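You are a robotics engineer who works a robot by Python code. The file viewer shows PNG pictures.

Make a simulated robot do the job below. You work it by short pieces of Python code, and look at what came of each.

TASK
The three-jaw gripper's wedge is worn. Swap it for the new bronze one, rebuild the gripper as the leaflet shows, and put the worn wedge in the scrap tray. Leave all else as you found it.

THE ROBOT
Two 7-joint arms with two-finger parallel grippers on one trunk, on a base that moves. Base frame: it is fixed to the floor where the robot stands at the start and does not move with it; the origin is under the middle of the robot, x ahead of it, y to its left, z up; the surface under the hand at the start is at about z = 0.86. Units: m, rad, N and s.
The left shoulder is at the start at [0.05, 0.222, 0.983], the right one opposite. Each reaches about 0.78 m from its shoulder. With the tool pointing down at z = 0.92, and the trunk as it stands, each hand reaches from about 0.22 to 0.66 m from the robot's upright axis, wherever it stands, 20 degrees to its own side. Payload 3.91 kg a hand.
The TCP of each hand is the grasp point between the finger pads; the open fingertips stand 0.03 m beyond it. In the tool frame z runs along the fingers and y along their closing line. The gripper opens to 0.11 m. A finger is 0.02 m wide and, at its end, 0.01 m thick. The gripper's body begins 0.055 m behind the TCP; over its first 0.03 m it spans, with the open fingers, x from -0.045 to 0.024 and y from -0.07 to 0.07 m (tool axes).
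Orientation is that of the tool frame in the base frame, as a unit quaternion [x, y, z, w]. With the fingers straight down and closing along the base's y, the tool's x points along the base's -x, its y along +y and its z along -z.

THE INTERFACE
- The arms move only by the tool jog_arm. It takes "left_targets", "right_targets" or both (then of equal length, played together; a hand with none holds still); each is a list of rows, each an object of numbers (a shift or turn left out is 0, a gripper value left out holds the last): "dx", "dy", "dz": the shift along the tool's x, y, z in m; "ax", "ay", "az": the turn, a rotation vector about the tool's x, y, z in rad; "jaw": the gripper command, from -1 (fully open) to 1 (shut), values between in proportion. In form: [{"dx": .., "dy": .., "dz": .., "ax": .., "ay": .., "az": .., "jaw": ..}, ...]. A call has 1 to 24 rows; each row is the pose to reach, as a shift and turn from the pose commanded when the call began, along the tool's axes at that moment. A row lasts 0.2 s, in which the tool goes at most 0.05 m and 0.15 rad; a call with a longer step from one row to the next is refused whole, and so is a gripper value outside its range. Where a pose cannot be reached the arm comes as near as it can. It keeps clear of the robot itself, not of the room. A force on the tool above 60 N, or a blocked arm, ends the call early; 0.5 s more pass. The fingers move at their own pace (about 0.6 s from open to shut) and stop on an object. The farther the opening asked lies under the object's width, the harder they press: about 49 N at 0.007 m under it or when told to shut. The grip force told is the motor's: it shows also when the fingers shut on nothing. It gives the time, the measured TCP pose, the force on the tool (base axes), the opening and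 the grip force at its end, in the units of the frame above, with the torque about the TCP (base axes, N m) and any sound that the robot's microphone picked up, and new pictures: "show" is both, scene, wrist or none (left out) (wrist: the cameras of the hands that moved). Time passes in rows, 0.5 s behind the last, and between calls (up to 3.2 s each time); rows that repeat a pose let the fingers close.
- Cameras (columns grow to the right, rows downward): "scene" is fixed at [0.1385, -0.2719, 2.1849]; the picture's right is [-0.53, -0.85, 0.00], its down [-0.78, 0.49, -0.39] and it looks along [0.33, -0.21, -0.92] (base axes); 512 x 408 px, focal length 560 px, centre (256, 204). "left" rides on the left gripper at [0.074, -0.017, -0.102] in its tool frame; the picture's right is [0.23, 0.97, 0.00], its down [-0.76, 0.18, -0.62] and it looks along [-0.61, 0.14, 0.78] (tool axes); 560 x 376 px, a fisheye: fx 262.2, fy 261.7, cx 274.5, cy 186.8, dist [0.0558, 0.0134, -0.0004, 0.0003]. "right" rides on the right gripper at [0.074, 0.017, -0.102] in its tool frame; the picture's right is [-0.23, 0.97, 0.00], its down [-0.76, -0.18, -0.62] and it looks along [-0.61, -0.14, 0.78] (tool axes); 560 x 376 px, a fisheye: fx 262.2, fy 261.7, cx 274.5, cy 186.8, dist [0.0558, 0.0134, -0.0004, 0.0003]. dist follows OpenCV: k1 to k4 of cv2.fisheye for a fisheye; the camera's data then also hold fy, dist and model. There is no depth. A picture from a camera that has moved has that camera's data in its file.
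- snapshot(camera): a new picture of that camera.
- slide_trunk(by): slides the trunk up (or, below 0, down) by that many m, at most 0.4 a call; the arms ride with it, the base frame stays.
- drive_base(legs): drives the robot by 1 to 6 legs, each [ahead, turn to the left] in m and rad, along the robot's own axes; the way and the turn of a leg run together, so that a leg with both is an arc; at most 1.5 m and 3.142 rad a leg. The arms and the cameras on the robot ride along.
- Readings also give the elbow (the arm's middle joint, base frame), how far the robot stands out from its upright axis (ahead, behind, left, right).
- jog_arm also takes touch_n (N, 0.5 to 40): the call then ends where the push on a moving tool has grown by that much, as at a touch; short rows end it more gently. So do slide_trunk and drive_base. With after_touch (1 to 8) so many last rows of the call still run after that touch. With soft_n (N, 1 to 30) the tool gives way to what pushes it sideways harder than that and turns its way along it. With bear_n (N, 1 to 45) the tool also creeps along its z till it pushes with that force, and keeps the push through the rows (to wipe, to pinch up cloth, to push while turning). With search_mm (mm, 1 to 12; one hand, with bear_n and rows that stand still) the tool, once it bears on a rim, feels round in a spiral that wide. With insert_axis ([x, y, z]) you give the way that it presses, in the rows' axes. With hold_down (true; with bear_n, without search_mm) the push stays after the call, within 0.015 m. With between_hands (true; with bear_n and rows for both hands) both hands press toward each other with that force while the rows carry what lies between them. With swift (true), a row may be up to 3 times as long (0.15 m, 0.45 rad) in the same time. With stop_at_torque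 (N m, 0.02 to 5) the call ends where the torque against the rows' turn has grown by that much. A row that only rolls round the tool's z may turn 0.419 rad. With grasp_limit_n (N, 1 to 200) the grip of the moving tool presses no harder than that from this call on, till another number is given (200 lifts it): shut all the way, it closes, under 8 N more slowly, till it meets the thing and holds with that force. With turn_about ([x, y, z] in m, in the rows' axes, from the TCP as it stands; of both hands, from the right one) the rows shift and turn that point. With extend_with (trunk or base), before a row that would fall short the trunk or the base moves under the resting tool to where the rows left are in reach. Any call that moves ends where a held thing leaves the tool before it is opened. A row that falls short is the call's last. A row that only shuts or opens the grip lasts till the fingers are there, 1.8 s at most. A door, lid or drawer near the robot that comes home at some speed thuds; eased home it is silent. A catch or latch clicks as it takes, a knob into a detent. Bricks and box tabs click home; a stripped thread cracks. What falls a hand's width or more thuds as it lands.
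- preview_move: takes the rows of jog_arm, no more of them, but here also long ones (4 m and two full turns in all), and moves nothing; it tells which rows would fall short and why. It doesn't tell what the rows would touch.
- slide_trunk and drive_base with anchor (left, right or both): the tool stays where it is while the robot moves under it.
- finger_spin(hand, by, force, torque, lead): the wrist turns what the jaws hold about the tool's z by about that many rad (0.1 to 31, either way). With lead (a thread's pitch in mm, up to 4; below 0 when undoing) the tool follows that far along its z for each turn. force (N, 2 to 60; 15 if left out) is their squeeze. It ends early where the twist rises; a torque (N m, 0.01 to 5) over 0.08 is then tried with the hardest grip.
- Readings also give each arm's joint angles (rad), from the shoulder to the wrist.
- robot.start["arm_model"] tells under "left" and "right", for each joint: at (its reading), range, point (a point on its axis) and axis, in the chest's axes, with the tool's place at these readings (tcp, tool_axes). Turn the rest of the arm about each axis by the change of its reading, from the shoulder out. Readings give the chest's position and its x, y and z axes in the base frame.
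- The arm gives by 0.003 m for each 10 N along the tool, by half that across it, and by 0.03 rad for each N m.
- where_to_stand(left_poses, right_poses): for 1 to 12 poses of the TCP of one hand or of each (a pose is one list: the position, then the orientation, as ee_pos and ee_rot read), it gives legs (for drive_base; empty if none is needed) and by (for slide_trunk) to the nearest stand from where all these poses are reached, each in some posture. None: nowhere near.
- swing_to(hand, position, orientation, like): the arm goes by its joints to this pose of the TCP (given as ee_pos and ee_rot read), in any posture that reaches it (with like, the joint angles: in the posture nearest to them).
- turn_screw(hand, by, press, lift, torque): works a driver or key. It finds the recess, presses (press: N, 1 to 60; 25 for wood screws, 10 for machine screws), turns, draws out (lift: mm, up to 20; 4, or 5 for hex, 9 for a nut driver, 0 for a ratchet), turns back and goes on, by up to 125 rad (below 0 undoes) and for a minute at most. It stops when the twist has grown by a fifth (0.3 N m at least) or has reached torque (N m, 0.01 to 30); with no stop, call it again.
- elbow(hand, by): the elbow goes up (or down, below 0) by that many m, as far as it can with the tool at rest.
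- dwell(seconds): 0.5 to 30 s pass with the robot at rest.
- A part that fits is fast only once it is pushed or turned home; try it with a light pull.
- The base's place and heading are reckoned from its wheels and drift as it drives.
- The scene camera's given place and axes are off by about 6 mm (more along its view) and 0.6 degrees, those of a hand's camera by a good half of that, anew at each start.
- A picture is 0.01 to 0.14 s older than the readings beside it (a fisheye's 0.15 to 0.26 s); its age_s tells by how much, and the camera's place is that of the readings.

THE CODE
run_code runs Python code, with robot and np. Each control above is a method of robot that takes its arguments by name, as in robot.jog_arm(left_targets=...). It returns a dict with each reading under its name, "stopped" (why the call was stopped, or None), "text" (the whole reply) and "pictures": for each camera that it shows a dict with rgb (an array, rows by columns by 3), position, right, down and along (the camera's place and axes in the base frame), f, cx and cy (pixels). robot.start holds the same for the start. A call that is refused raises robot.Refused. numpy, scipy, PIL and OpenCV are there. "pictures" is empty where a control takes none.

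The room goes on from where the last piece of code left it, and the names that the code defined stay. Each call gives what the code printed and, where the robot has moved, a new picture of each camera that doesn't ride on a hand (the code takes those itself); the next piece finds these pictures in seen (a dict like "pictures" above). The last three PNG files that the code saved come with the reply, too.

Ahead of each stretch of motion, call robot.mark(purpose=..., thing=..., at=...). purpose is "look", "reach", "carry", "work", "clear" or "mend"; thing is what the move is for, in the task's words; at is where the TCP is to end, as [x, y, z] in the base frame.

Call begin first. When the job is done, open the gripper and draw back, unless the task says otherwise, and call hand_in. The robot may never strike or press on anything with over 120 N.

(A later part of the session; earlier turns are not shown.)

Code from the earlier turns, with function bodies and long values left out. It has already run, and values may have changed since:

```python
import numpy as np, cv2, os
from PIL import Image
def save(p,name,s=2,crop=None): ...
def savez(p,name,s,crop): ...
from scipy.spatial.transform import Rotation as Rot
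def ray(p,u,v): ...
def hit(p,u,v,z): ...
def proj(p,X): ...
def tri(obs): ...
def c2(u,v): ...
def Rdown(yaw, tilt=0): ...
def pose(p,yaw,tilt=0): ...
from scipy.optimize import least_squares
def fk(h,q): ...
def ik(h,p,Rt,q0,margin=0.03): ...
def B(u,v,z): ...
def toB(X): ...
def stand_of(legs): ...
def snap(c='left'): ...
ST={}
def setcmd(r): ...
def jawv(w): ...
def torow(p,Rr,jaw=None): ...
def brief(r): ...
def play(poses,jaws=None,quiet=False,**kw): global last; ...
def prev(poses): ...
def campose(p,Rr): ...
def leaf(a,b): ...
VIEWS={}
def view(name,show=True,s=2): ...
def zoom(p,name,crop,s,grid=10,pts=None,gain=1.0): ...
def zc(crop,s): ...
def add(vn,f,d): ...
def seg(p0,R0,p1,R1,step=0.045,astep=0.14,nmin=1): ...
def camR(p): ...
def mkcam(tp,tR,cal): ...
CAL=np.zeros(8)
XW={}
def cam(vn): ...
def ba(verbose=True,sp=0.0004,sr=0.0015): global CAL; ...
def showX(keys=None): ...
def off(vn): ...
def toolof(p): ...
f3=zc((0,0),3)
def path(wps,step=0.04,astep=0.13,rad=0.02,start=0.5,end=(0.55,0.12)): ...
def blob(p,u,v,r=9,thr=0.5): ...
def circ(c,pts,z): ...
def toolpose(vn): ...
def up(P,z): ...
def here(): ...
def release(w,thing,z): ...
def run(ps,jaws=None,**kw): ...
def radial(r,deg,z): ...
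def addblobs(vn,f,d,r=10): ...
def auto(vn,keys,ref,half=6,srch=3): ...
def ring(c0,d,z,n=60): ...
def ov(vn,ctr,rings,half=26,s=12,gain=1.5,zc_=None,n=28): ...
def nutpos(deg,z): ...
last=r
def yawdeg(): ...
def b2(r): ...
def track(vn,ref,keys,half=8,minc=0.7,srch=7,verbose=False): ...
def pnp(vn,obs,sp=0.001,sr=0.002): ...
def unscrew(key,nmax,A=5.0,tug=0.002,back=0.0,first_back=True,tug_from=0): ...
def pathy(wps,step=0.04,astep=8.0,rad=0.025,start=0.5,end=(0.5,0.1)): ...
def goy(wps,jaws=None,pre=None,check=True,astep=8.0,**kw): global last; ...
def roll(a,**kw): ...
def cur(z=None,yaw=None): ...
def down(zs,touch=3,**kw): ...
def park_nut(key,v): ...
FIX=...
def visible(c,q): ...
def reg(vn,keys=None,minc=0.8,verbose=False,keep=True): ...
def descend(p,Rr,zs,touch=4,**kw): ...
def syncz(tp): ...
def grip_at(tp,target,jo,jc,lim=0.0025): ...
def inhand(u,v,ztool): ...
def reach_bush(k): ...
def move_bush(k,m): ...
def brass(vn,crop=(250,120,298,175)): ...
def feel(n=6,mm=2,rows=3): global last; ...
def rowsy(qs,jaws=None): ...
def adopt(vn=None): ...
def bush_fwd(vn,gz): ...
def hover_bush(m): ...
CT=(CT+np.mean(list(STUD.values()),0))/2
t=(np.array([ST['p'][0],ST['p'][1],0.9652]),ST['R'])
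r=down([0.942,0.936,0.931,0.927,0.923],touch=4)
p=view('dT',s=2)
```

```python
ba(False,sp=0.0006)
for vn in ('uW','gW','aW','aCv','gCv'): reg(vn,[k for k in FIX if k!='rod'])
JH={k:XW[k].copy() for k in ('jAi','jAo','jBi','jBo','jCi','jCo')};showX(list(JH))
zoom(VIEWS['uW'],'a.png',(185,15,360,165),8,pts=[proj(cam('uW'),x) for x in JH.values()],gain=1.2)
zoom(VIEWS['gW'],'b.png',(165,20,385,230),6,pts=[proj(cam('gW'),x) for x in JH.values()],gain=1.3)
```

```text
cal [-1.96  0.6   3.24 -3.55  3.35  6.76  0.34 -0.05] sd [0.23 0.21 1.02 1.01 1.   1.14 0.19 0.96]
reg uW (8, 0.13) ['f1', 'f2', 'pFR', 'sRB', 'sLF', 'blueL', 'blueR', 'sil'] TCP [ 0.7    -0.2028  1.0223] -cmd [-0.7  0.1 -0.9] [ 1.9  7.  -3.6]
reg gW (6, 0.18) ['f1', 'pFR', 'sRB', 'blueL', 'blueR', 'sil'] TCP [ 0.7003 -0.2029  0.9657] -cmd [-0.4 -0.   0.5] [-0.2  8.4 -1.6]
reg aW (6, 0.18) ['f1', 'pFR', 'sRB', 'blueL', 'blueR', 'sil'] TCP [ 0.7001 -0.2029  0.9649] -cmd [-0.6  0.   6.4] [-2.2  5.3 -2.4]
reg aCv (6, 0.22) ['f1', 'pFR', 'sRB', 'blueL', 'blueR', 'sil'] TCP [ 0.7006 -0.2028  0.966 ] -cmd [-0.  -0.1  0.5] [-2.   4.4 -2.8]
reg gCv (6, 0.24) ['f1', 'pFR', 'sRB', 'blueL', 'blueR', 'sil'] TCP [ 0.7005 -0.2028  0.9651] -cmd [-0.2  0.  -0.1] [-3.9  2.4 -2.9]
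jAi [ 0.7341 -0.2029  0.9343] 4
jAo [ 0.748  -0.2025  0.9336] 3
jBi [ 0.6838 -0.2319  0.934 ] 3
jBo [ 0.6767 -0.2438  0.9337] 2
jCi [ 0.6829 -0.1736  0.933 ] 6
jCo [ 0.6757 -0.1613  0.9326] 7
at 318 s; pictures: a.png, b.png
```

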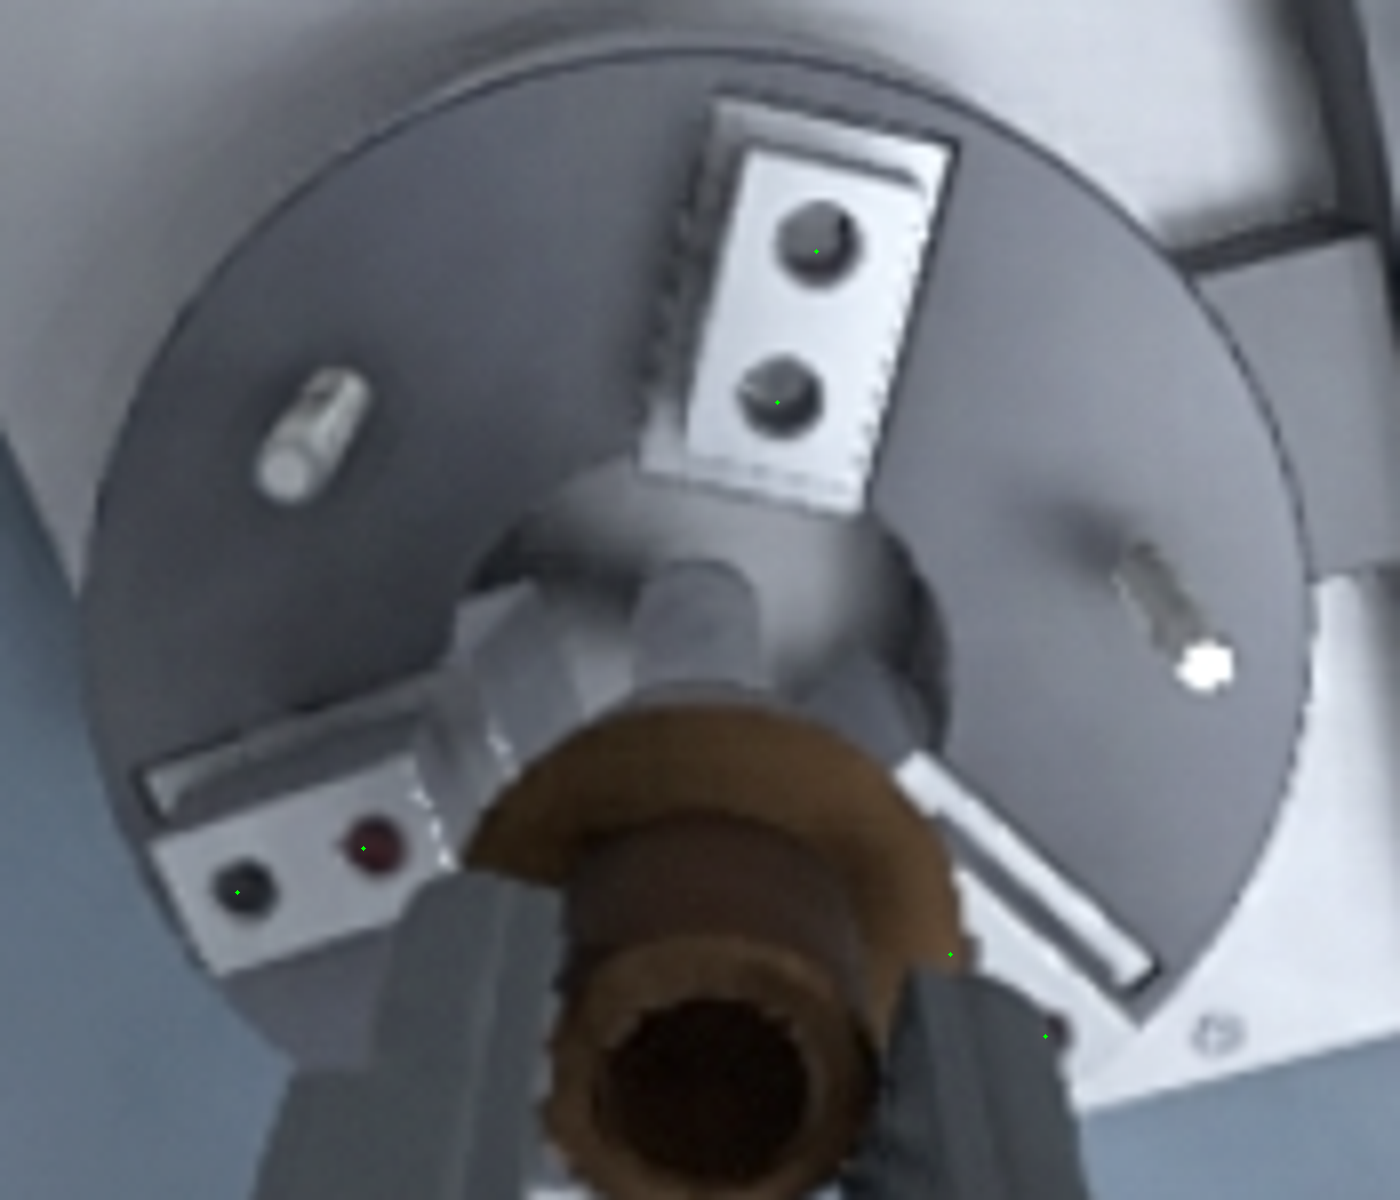

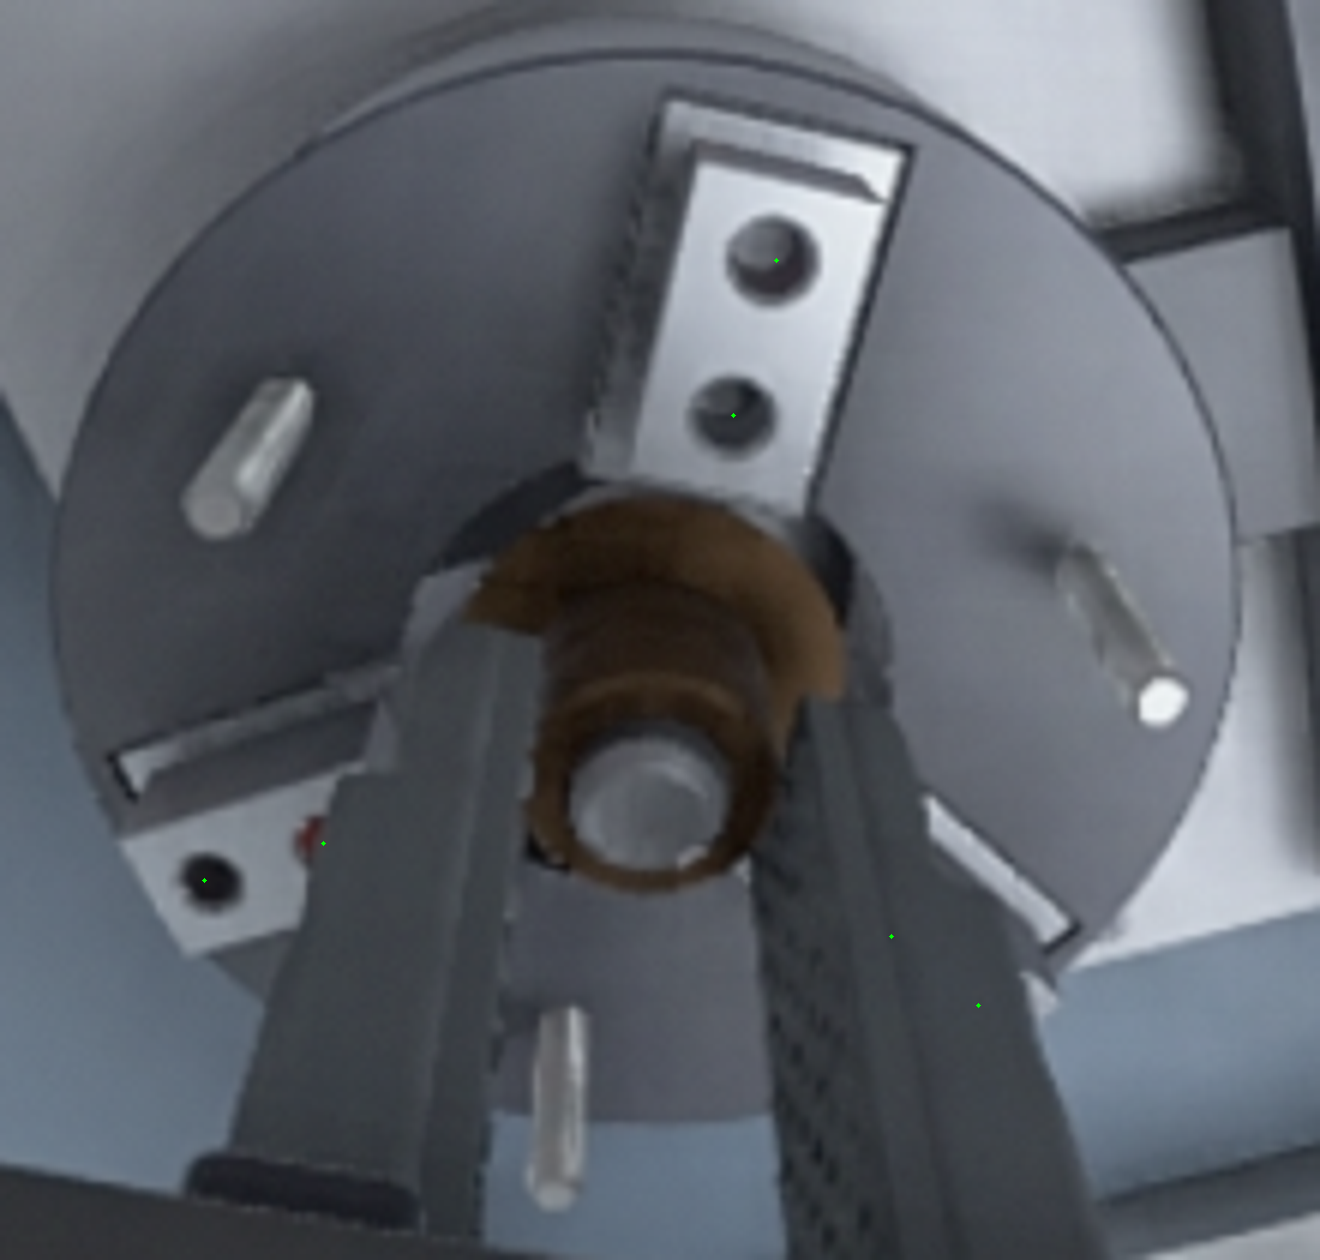

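```python
WN=toB(XW['wtop']);print(WN)
release(0.04,"worn wedge",0.98)
robot.mark(purpose="reach",thing="new bronze wedge",at=B(WN[0],WN[1],0.925).tolist())
u,v=WN[:2]+[0.0008,0.0]
goy([cur(0.995),(0.68,-0.30,1.005,40),(u,v,0.985,60),(u,v,0.945,60)])
p=view('hW',False);p['contact']=True;reg('hW',[k for k in FIX if k!='rod'])
save(p,'hW.png',3)
```

```text
[ 0.9039 -0.059   0.9049]
t 322.6 B [ 0.904  -0.0596  0.9436] dcmd mm [-0.6 -0.6 -1.4] drot [-0.003  0.003 -0.001] F [ 0.1 -0.7  0.1] T [-0.01  0.01  0.03] gap 0.0403 grip 0.0 stop None
    ["left joints allow a turn about the tool's z of: [4.538, -1.222]"]
   q [1.414, 0.991, -1.346, 1.075, 1.456, -1.613, 1.66] rows 18
reg hW too few ['f5']
at 323 s; pictures: scene, hW.png
```

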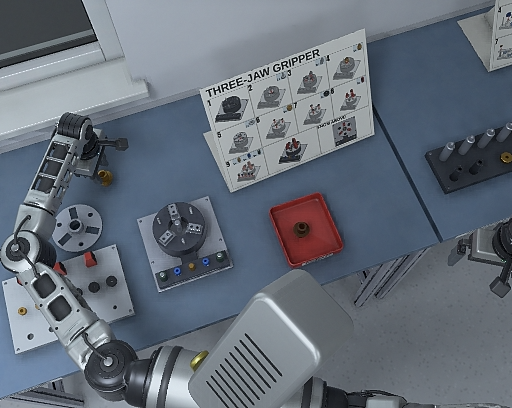

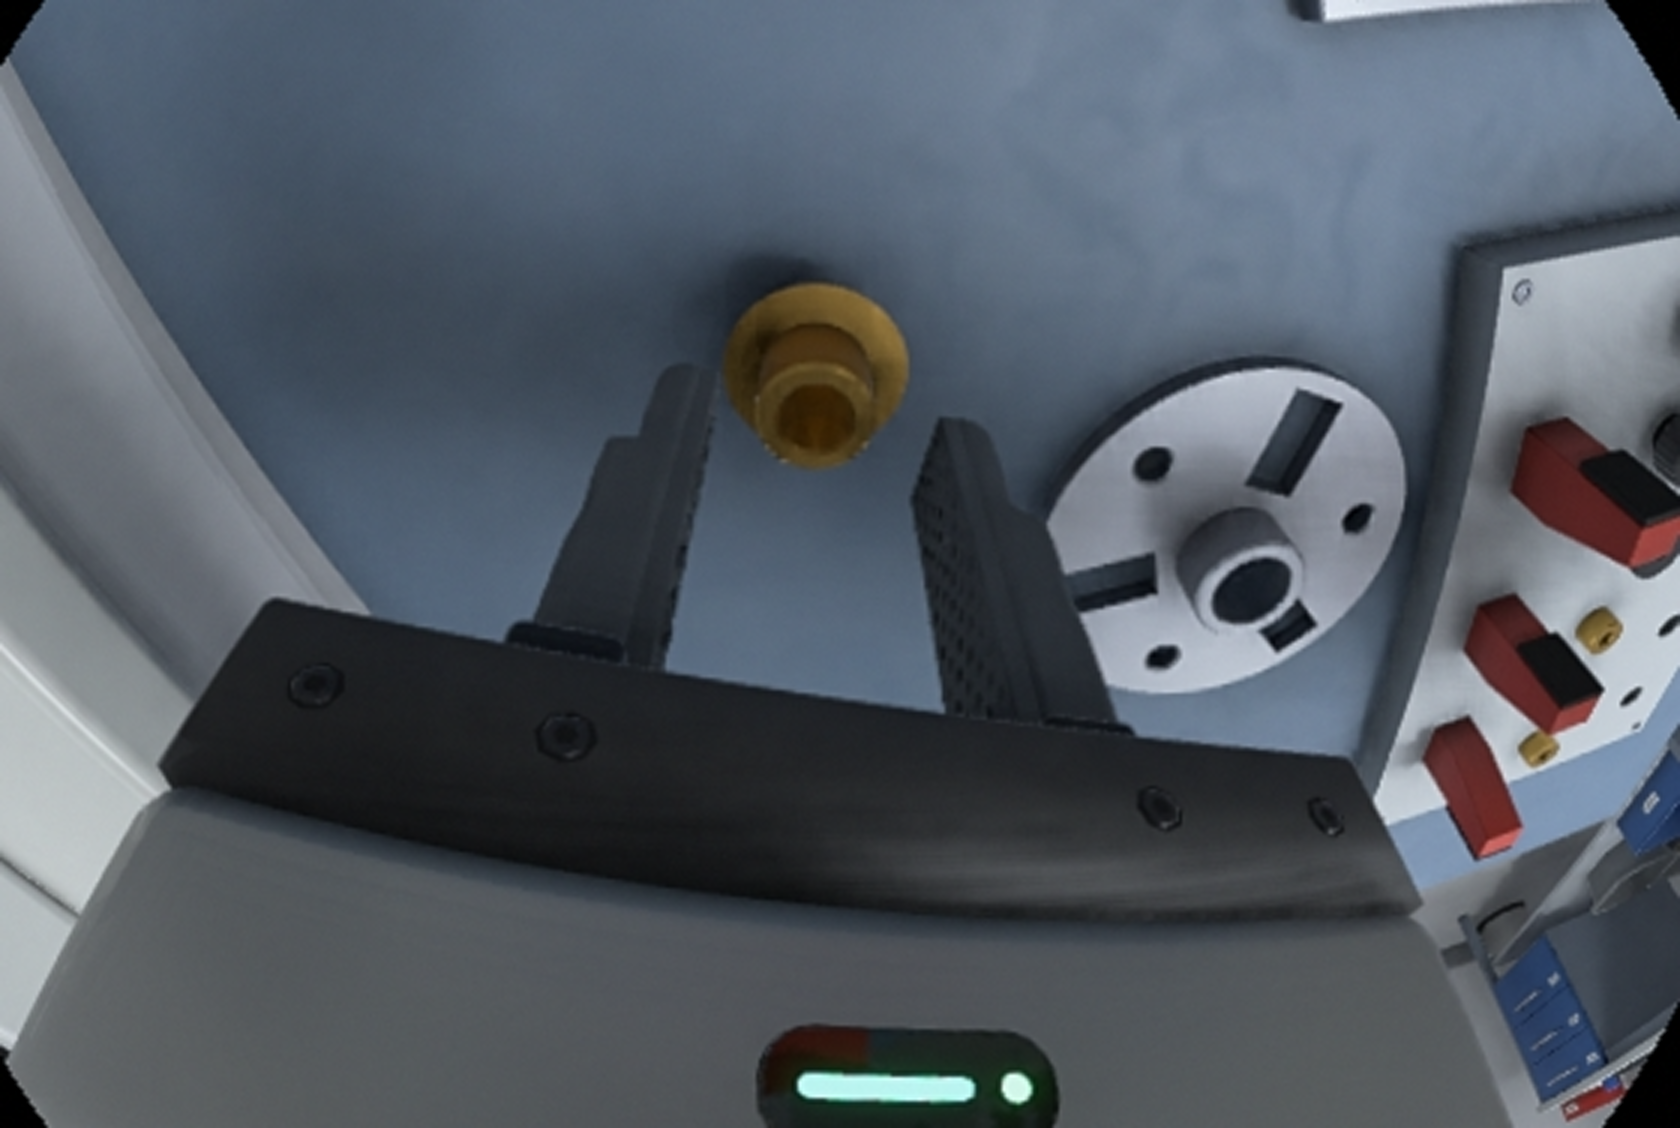

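```python
add('hW',f3,dict(wtop=(815,418),pBR=(1522,291),f5=(1632,696)))
ba(False,sp=0.0006);showX(['wtop']);tp,tR=toolpose('hW');print(toB(tp),toB(tp-ST['p']),(tR*ST['R'].inv()).as_rotvec())
rg=[(0.023,XW['wtop'][2]),(0.0145,XW['wtop'][2]),(0.040,XW['wtop'][2]-0.0215),(0.024,XW['wtop'][2]-0.0215)]
a=ov('hW',XW['wtop'],rg,half=40,s=9,gain=1.5,n=36)
rg=[(0.023,0.9405),(0.0145,0.9405),(0.040,0.919),(0.024,0.919)]
b=ov('gW',XW['rod'],rg,half=40,s=9,gain=2,n=36)
Image.fromarray(np.hstack([a,b])).save('a.png')
```

```text
cal [-1.97  0.69  3.25 -3.51  2.81  7.24  0.33 -0.06] sd [0.23 0.2  1.02 0.98 0.95 1.09 0.19 0.96]
wtop [ 0.9048 -0.0591  0.9043] 8
[ 0.9038 -0.0591  0.9429] [-0.0008 -0.0001 -0.0021] [-0.0032  0.0022 -0.001 ]
at 323 s; pictures: a.png
```

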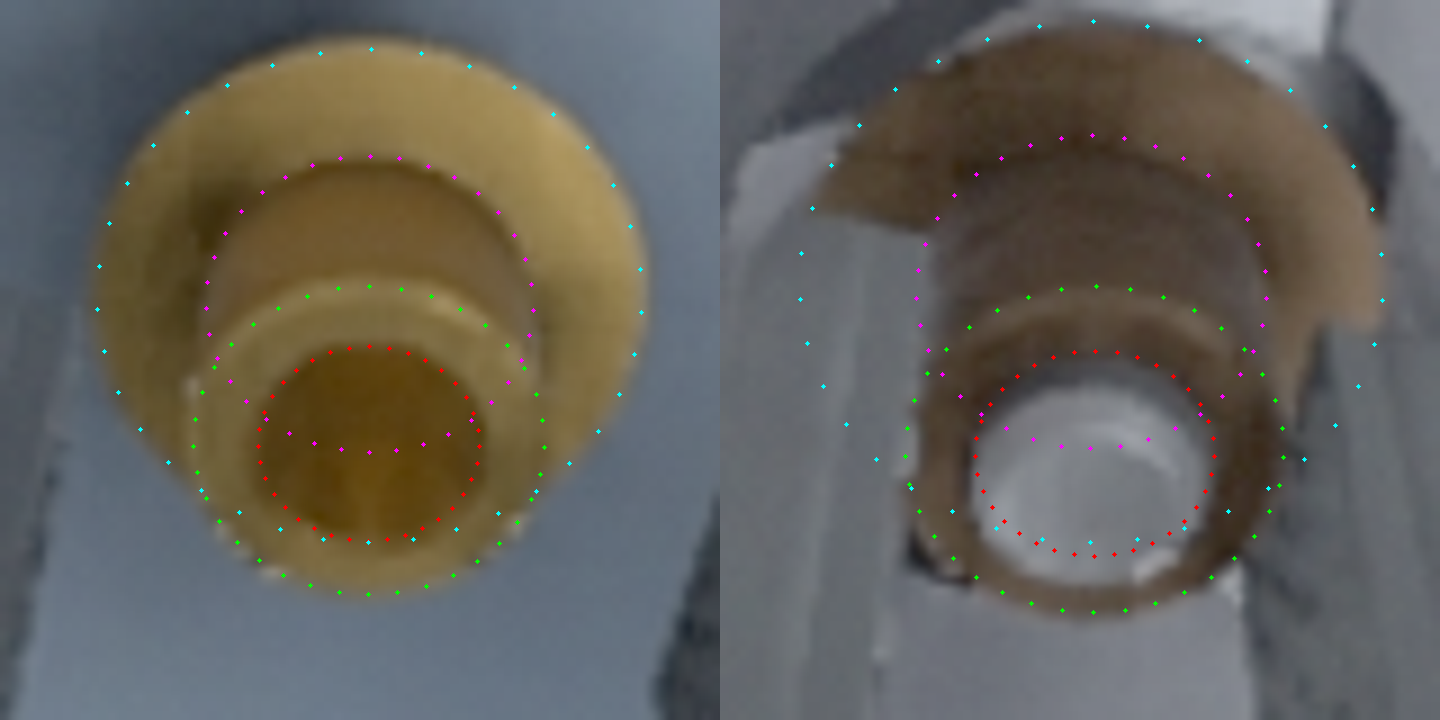

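```python
def sil_pts(vn,half):
    c=cam(vn);q=proj(c,XW['wtop']-[0,0,0.02]);x0,y0=int(max(0,q[0]-half)),int(max(0,q[1]-half))
    im=c['rgb'][y0:int(q[1]+half),x0:int(q[0]+half)].astype(np.float32);s=4
    im=cv2.resize(im,None,fx=s,fy=s,interpolation=cv2.INTER_CUBIC);y=cv2.GaussianBlur(im[...,0]-im[...,2],(0,0),1.5)
    m=(y>-4).astype(np.uint8);n,lab,st,ce=cv2.connectedComponentsWithStats(m);i=lab[int((q[1]-y0)*s),int((q[0]-x0)*s)]
    cs,_=cv2.findContours((lab==i).astype(np.uint8),cv2.RETR_EXTERNAL,cv2.CHAIN_APPROX_NONE);P_=max(cs,key=len)[:,0].astype(float)
    P_=(P_+.5)/s-.5+[x0,y0];P_=P_[P_[:,0]>1.5];return P_[::6]
def sd_hull(pts,P_):
    h=cv2.convexHull(pts.astype(np.float32))[:,0].astype(float);e=np.roll(h,-1,0)-h;nrm=np.c_[e[:,1],-e[:,0]];nrm/=np.linalg.norm(nrm,axis=1)[:,None]+1e-12
    if ((h.mean(0)-h[0])@nrm[0])>0: nrm=-nrm
    return ((P_[:,None,:]-h[None])*nrm[None]).sum(2).max(1)
vs={'dCv':75,'p1':34,'gC':34,'upC':32,'v2':32,'v1':26,'anR':42,'hW':40}
SP={v:sil_pts(v,h) for v,h in vs.items()};CM={v:cam(v) for v in vs}
def f(x):
    c0=x[:2];z0,z1,z2,d0,d1,d2,bias=x[2:]
    out=[]
    for v in vs:
        r=[proj(CM[v],ring(c0,d,z,48)) for d,z in ((d0,z0),(d1,z1),(d2,z1),(d2,z2))]
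        out.append(np.minimum(sd_hull(np.r_[r[0],r[1]],SP[v]),sd_hull(np.r_[r[2],r[3]],SP[v]))-bias*1000)
    return np.concatenate(out)
s=least_squares(f,np.r_[XW['wtop'][:2],0.860,0.884,0.906,0.028,0.04,0.024,0.0003],x_scale=0.001,loss='soft_l1',f_scale=0.5,diff_step=None,jac='3-point') if False else None
from scipy.optimize import least_squares as ls
x0=np.r_[XW['wtop'][:2],0.860,0.884,0.906,0.028,0.04,0.024,0.0003]
def jac(x):
    f0=f(x);return np.array([(f(x+5e-5*np.eye(9)[i])-f0)/5e-5 for i in range(9)]).T
s=ls(f,x0,jac=jac,x_scale=0.001,loss='soft_l1',f_scale=0.5)
print(toB(np.r_[s.x[:2],0]),s.x[2:],np.sqrt(np.mean(s.fun**2)),np.median(np.abs(s.fun)))
WM=s.x.copy()
```

```text
[ 0.9048 -0.0595  0.    ] [0.8571 0.883  0.9054 0.0231 0.0414 0.0235 0.0003] 0.5430435735534479 0.3357801370625087
at 323 s; pictures: none, as the robot has not moved
```

```python
ST['p']=ST['p']+[0,0,-0.0008]
q=cur();goy([(q[0]+0.0007,q[1]-0.0004,0.925,60)],step=0.012,start=None)
p=view('aN',False);p['contact']=True
r=play([here()],1.0,quiet=True);b2(r)
p=view('gN',s=3);p['contact']=True
for vn in ('aN','gN'):
    o=track(vn,'hW',['pBR','f5','wtop'],half=6,verbose=True);o.pop('wtop',None)
    if o: print(pnp(vn,o),toB(toolpose(vn)[0]))
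rg=[(0.023,0.9054),(0.0145,0.9054),(0.0414,0.883),(0.0235,0.883)]
Image.fromarray(np.hstack([ov(v,WM[:2],rg,half=40,s=9,gain=1.5,n=36) for v in ('aN','gN')])).save('a.png')
```

```text
t 323.7 B [ 0.9055 -0.06    0.9236] dcmd mm [ 0.1 -0.6 -1.4] drot [-0.003  0.001 -0.001] F [-0.5 -0.1  0.6] T [ 0.03 -0.03 -0.03] gap 0.0403 grip 0.1 stop None
    ["left joints allow a turn about the tool's z of: [4.538, -1.222]"]
   q [1.386, 0.986, -1.374, 1.065, 1.466, -1.557, 1.656] rows 4
t 324.2 z 0.9235 d [ 0.1 -0.5 -1.5] F [-0.1 -0.2  0.1] Tz 0.0 gap 0.0232 48.9 q [ 1.39  0.99 -1.37  1.06  1.47 -1.56  1.66] []
pBR 0.95 [-0.75 -0.25]
f5 0.98 [ 0.   -0.25]
wtop 0.8 [-1.75 -1.5 ]
(2, 0.16) [ 0.905  -0.0608  0.9241]
pBR 0.96 [-0.5  0. ]
f5 0.98 [0. 0.]
wtop 0.77 [-0.5  -0.25]
(2, 0.14) [ 0.905  -0.0607  0.9238]
at 324 s; pictures: scene, gN.png, a.png
```

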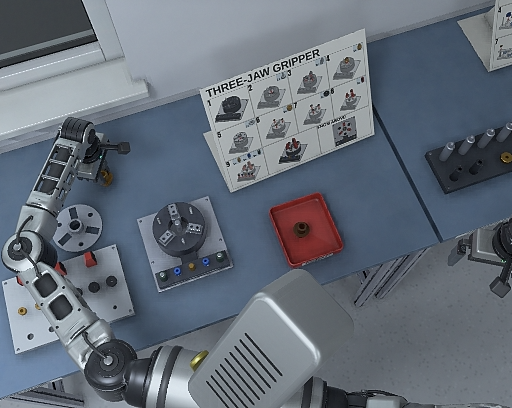

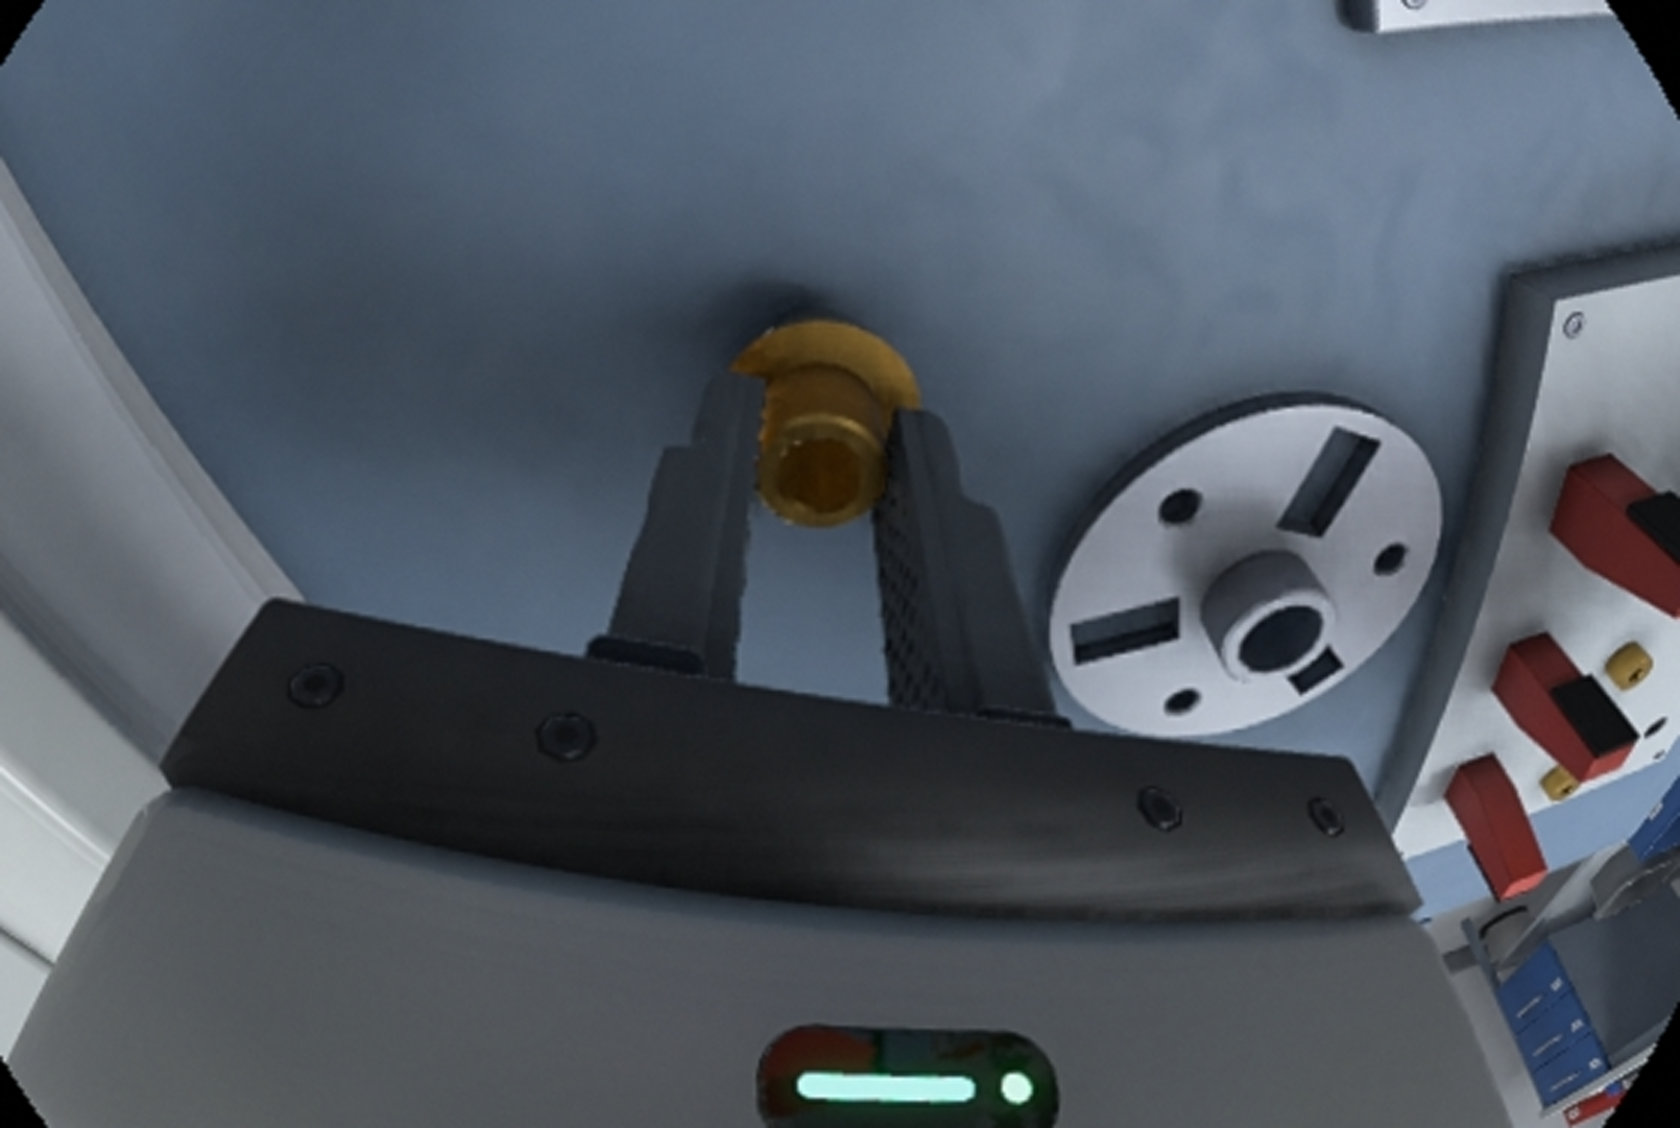

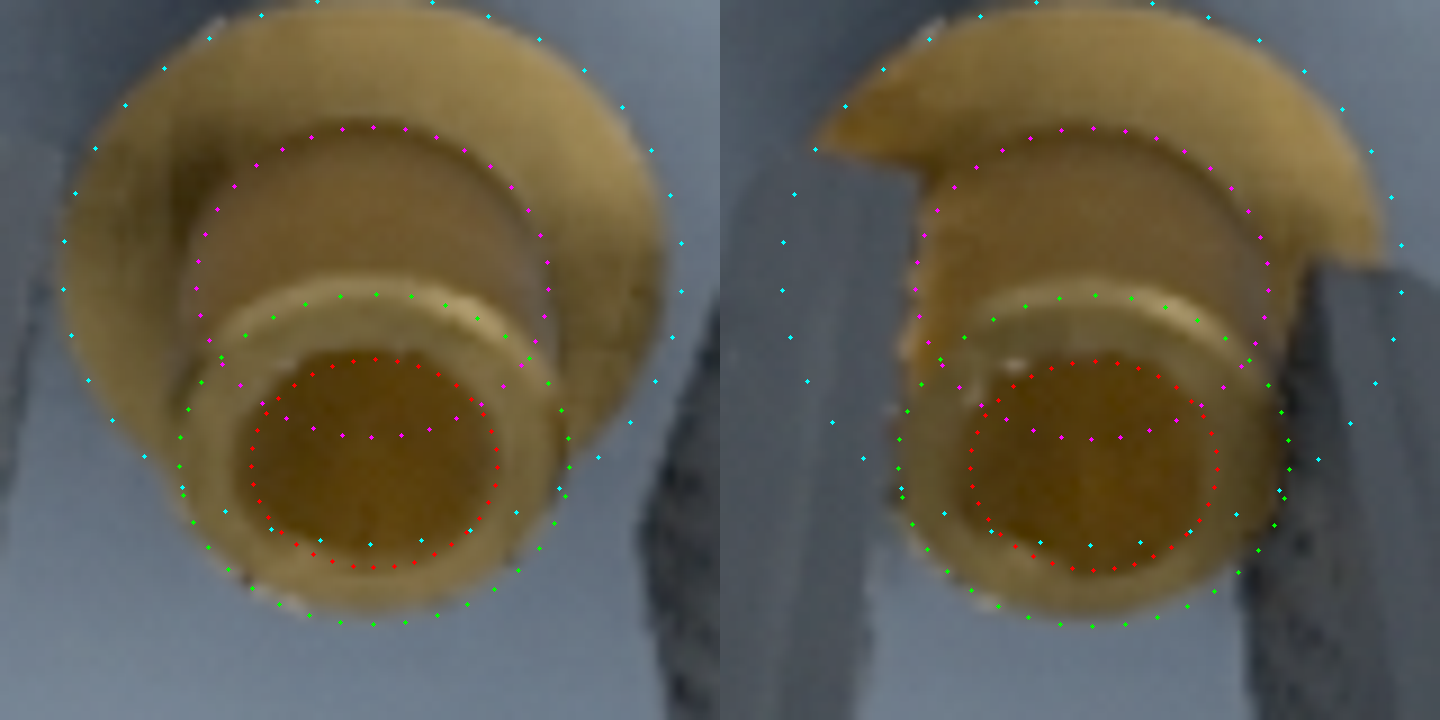

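```python
print(inhand(*f3(817,473),0.0184),inhand(*f3(819,452),0.025))
robot.mark(purpose="carry",thing="new bronze wedge",at=B(*CT,0.959).tolist())
u,v=CT+[0.0005,-0.0002]
goy([cur(0.985),(0.80,-0.13,1.03,60),(u,v,1.035,60),(u,v,1.021,60)],step=0.035)
p=view('hN',s=3);p['contact']=True;tp,tR=reg('hN',[k for k in FIX if k!='rod'])
```

```text
[-0.0006 -0.0004  0.0184] [-0.0002 -0.0001  0.025 ]
t 326.9 B [ 0.7003 -0.2032  1.0204] dcmd mm [-0.4 -0.3 -0.6] drot [-0.001  0.002 -0.001] F [-0.   0.2 -2.2] T [ 0.01 -0.04 -0.02] gap 0.0232 grip 49.0 stop None
    ["left joints allow a turn about the tool's z of: [5.411, -0.349]"]
   q [1.466, 0.935, -1.234, 1.916, 1.602, -1.827, 2.564] rows 12
reg hN (8, 0.15) ['f1', 'f2', 'pFR', 'sRB', 'sLF', 'blueL', 'blueR', 'sil'] TCP [ 0.6993 -0.203   1.021 ] -cmd [-1.4 -0.1 -0. ] [-2.8  3.5 -3. ]
at 327 s; pictures: scene, hN.png
```

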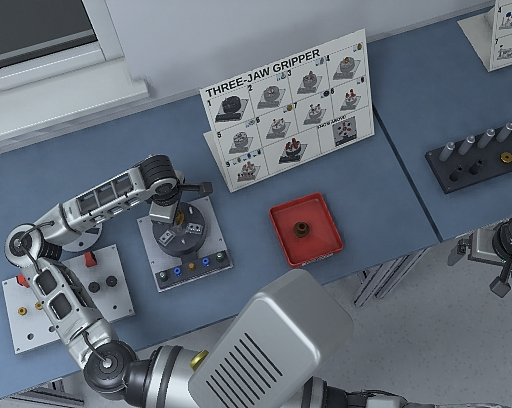

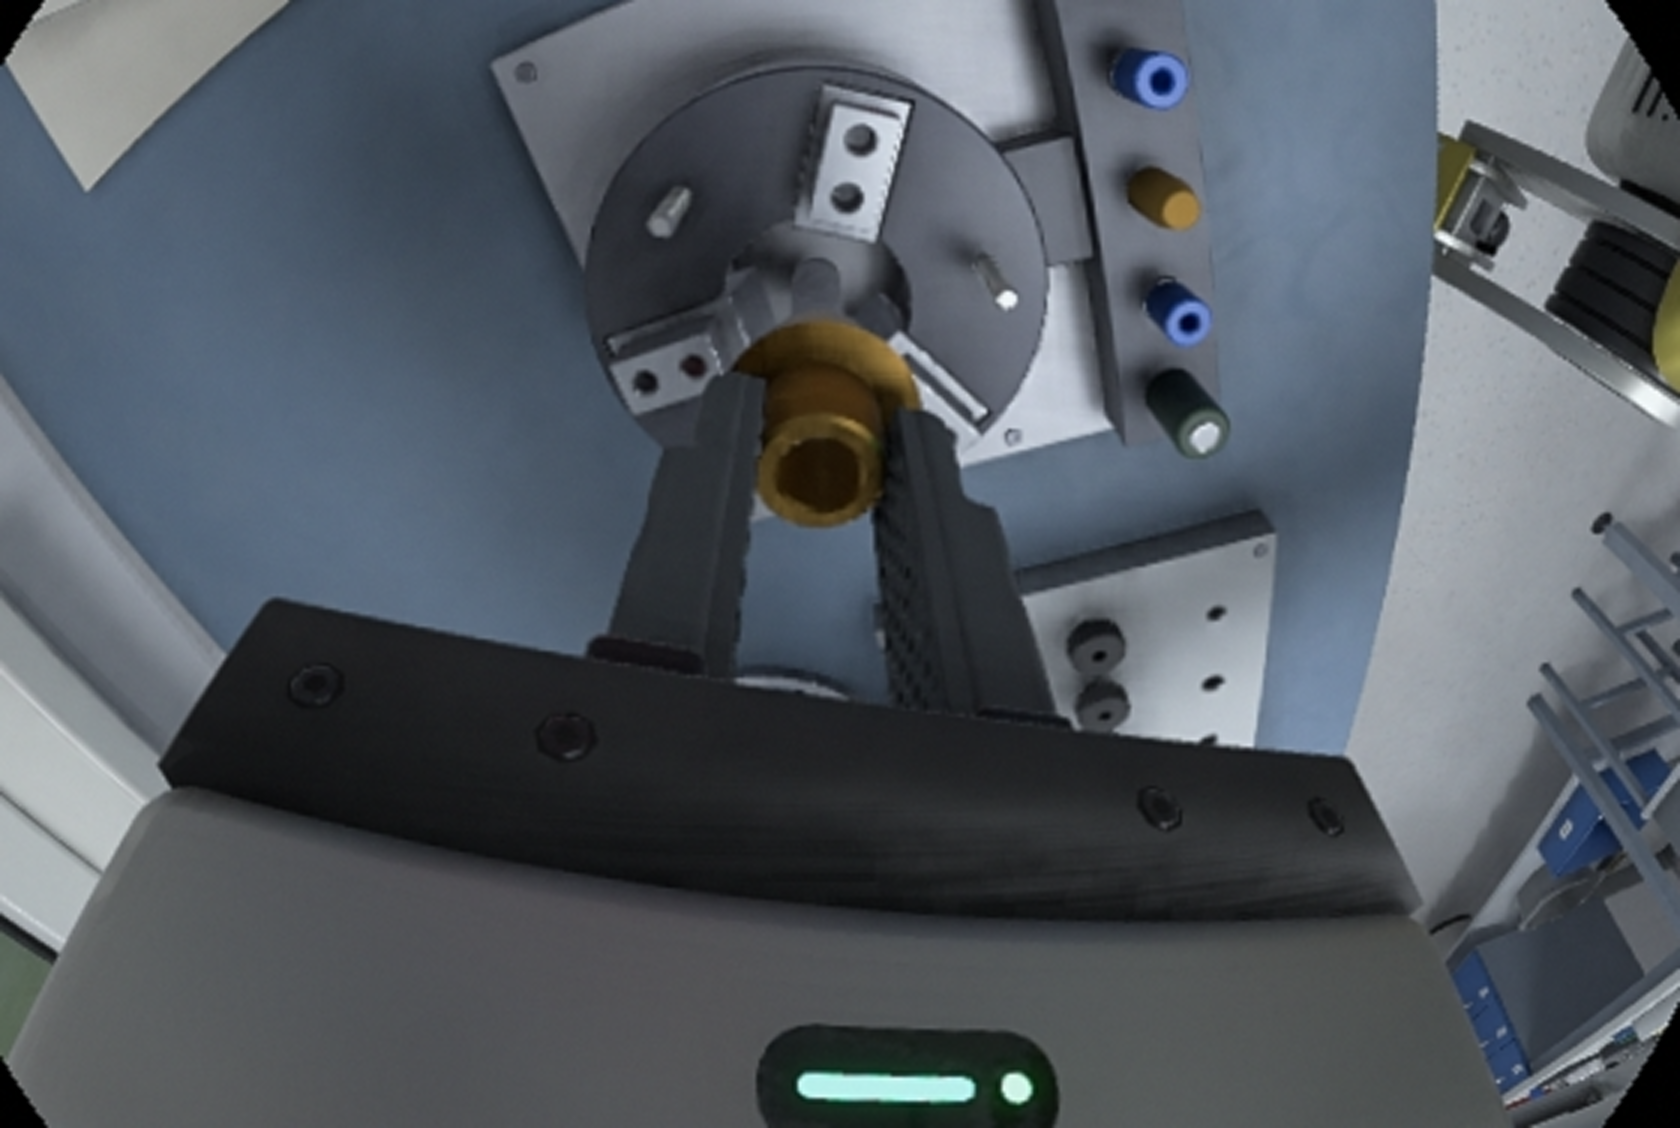

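```python
r=descend(ST['p']+B(0.0001,0,0),ST['R'],[1.014,1.009,1.004,0.995,0.985,0.975,0.967,0.962,0.958,0.955,0.952],touch=5)
p=view('dN',s=3);p['contact']=True;tp,tR=reg('dN',[k for k in FIX if k!='rod'])
```

```text
t 330.3 B [ 0.6998 -0.2029  0.9607] dcmd mm [-1.   0.  -0.3] drot [-0.003  0.001 -0.001] F [ 0.2 -0.1 -2.3] T [ 0.01 -0.03 -0.06] gap 0.0232 grip 48.5 stop stopped in row 11 
reg dN (6, 0.22) ['f1', 'pFR', 'sRB', 'blueL', 'blueR', 'sil'] TCP [ 0.7007 -0.2031  0.9591] -cmd [-0.1 -0.2 -1.9] [-4.2  5.9 -2.3]
at 330 s; pictures: scene, dN.png
```

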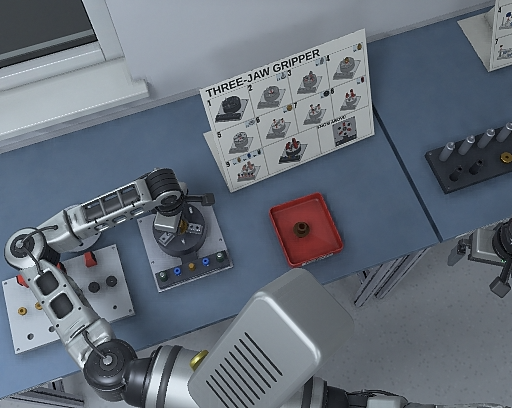

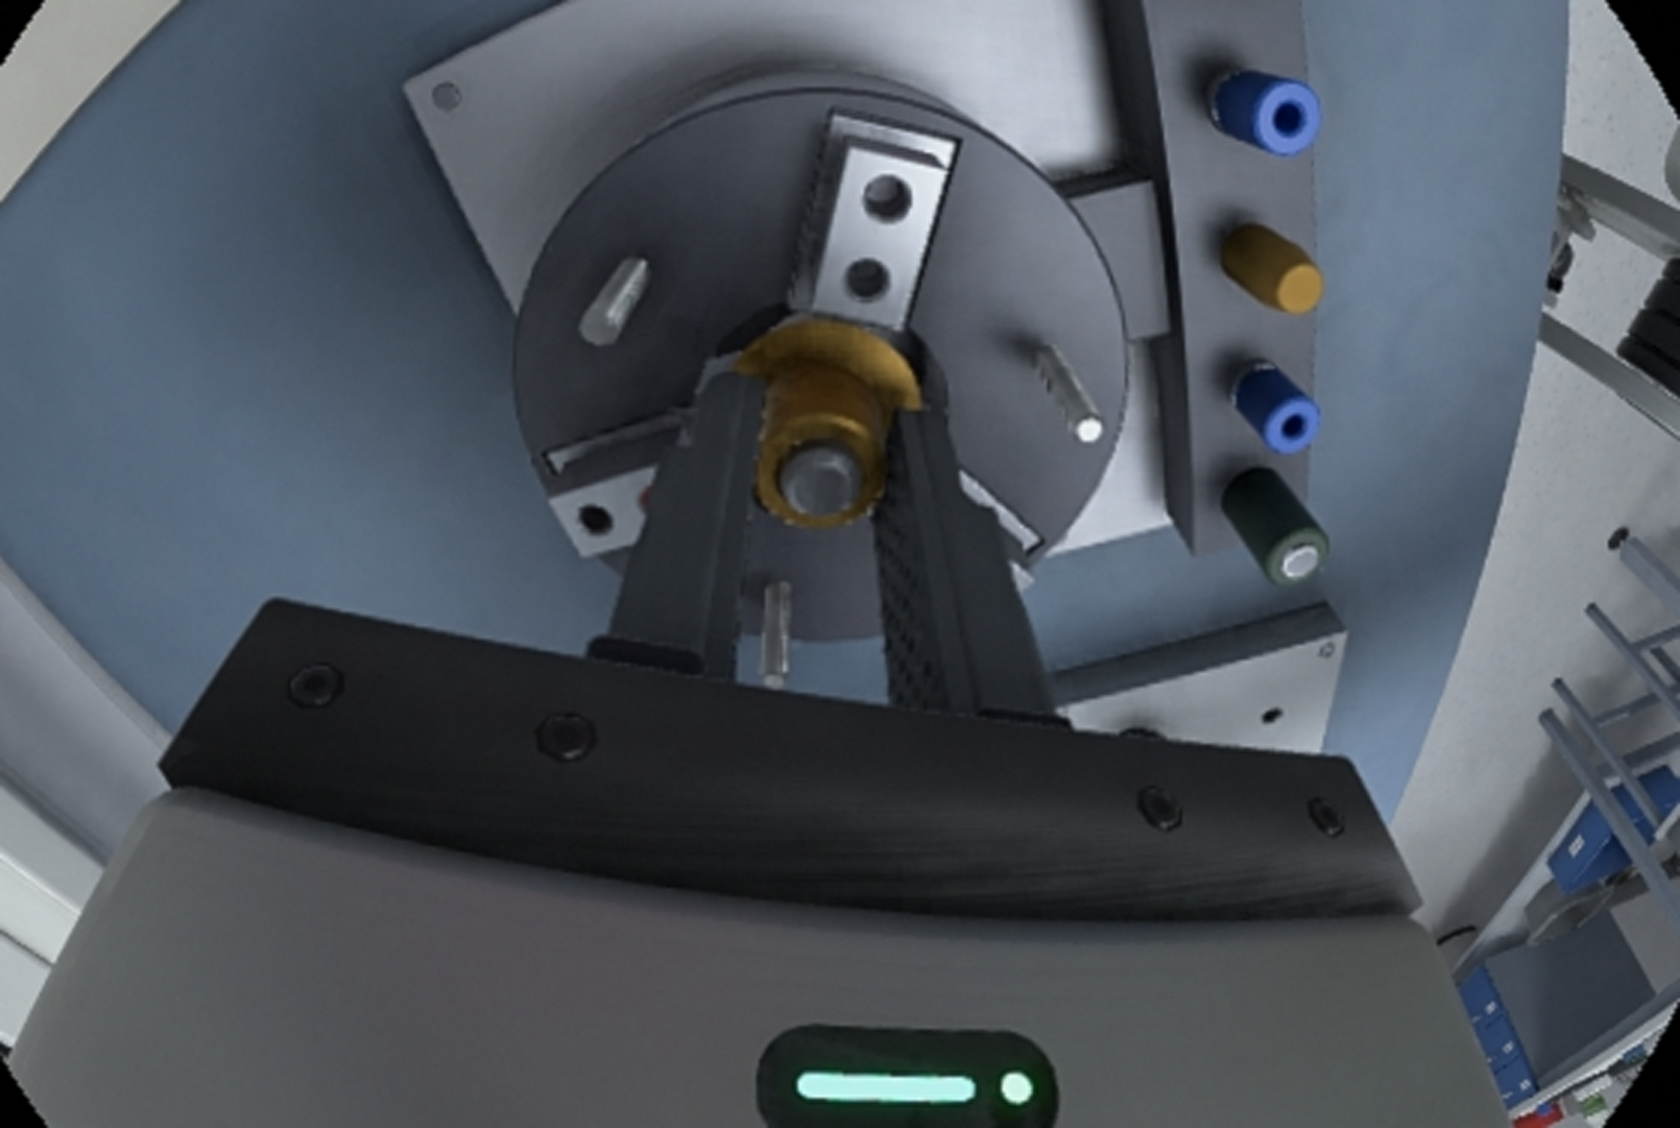

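```python
syncz((tp+np.array(last['left_ee_pos']))/2)
release(0.0278,"new bronze wedge",0.99)
robot.mark(purpose="reach",thing="gripper's cover",at=B(0.803,0.04,0.9036).tolist())
qs=[cur(1.005),(0.76,-0.07,0.99,60),(0.803,0.04,0.955,60),(0.803,0.04,0.918,60)];n=len(pathy(qs))
goy(qs,jaws=[None]*3+[jawv(0.046)]*(n-3))
goy([cur(0.9042)],step=0.012,start=None)
p=view('aC2',s=2);p['contact']=True;tp,tR=reg('aC2',[k for k in FIX if k!='rod'])
# cover features as they were in the hand
CVP={'hR':f3(632,270),'hF':f3(1049,358),'hL':f3(778,591)}
def cover_in(vn,ref='uCv'):
    g=VIEWS[vn]['rgb'].astype(np.float32).mean(2);out={}
    c=mkcam(np.zeros(3),Rot.identity(),CAL)
    for k,q in CVP.items():
        ce,pts=blob(VIEWS[vn],*q,r=15 if k!='hL' else 12);out[k]=ce
    return out
for vn in ('dCv','aC2'): print(vn,cover_in(vn))
```

```text
t 333.4 B [0.8029 0.0397 0.9158] dcmd mm [-0.1 -0.3 -2.2] drot [-0.003  0.003 -0.001] F [ 1.1 -0.2  0.6] T [-0.01  0.02  0.  ] gap 0.046 grip 0.0 stop None
    ["left joints allow a turn about the tool's z of: [4.712, -1.222]"]
   q [1.192, 1.491, -1.314, 1.649, 1.538, -1.452, 1.744] rows 11
t 334.3 B [0.8015 0.0404 0.9034] dcmd mm [-1.5  0.4 -0.8] drot [-0.003  0.003 -0.001] F [ 0.9 -0.1  0.3] T [-0.    0.02  0.04] gap 0.046 grip 0.0 stop None
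    ["left joints allow a turn about the tool's z of: [4.712, -1.222]"]
   q [1.166, 1.485, -1.328, 1.641, 1.529, -1.41, 1.744] rows 3
reg aC2 (2, 0.15) ['f4', 'f5'] TCP [0.8019 0.0398 0.9033] -cmd [-1.1 -0.2 -0.9] [-3.6  3.1 -1.4]
dCv {'hR': array([209.9991,  90.556 ]), 'hF': array([349.1491, 119.2987]), 'hL': array([259.0425, 196.5518])}
aC2 {'hR': array([209.7073,  91.0182]), 'hF': array([347.9636, 119.5226]), 'hL': array([258.6812, 196.8005])}
at 334 s; pictures: scene, aC2.png
```

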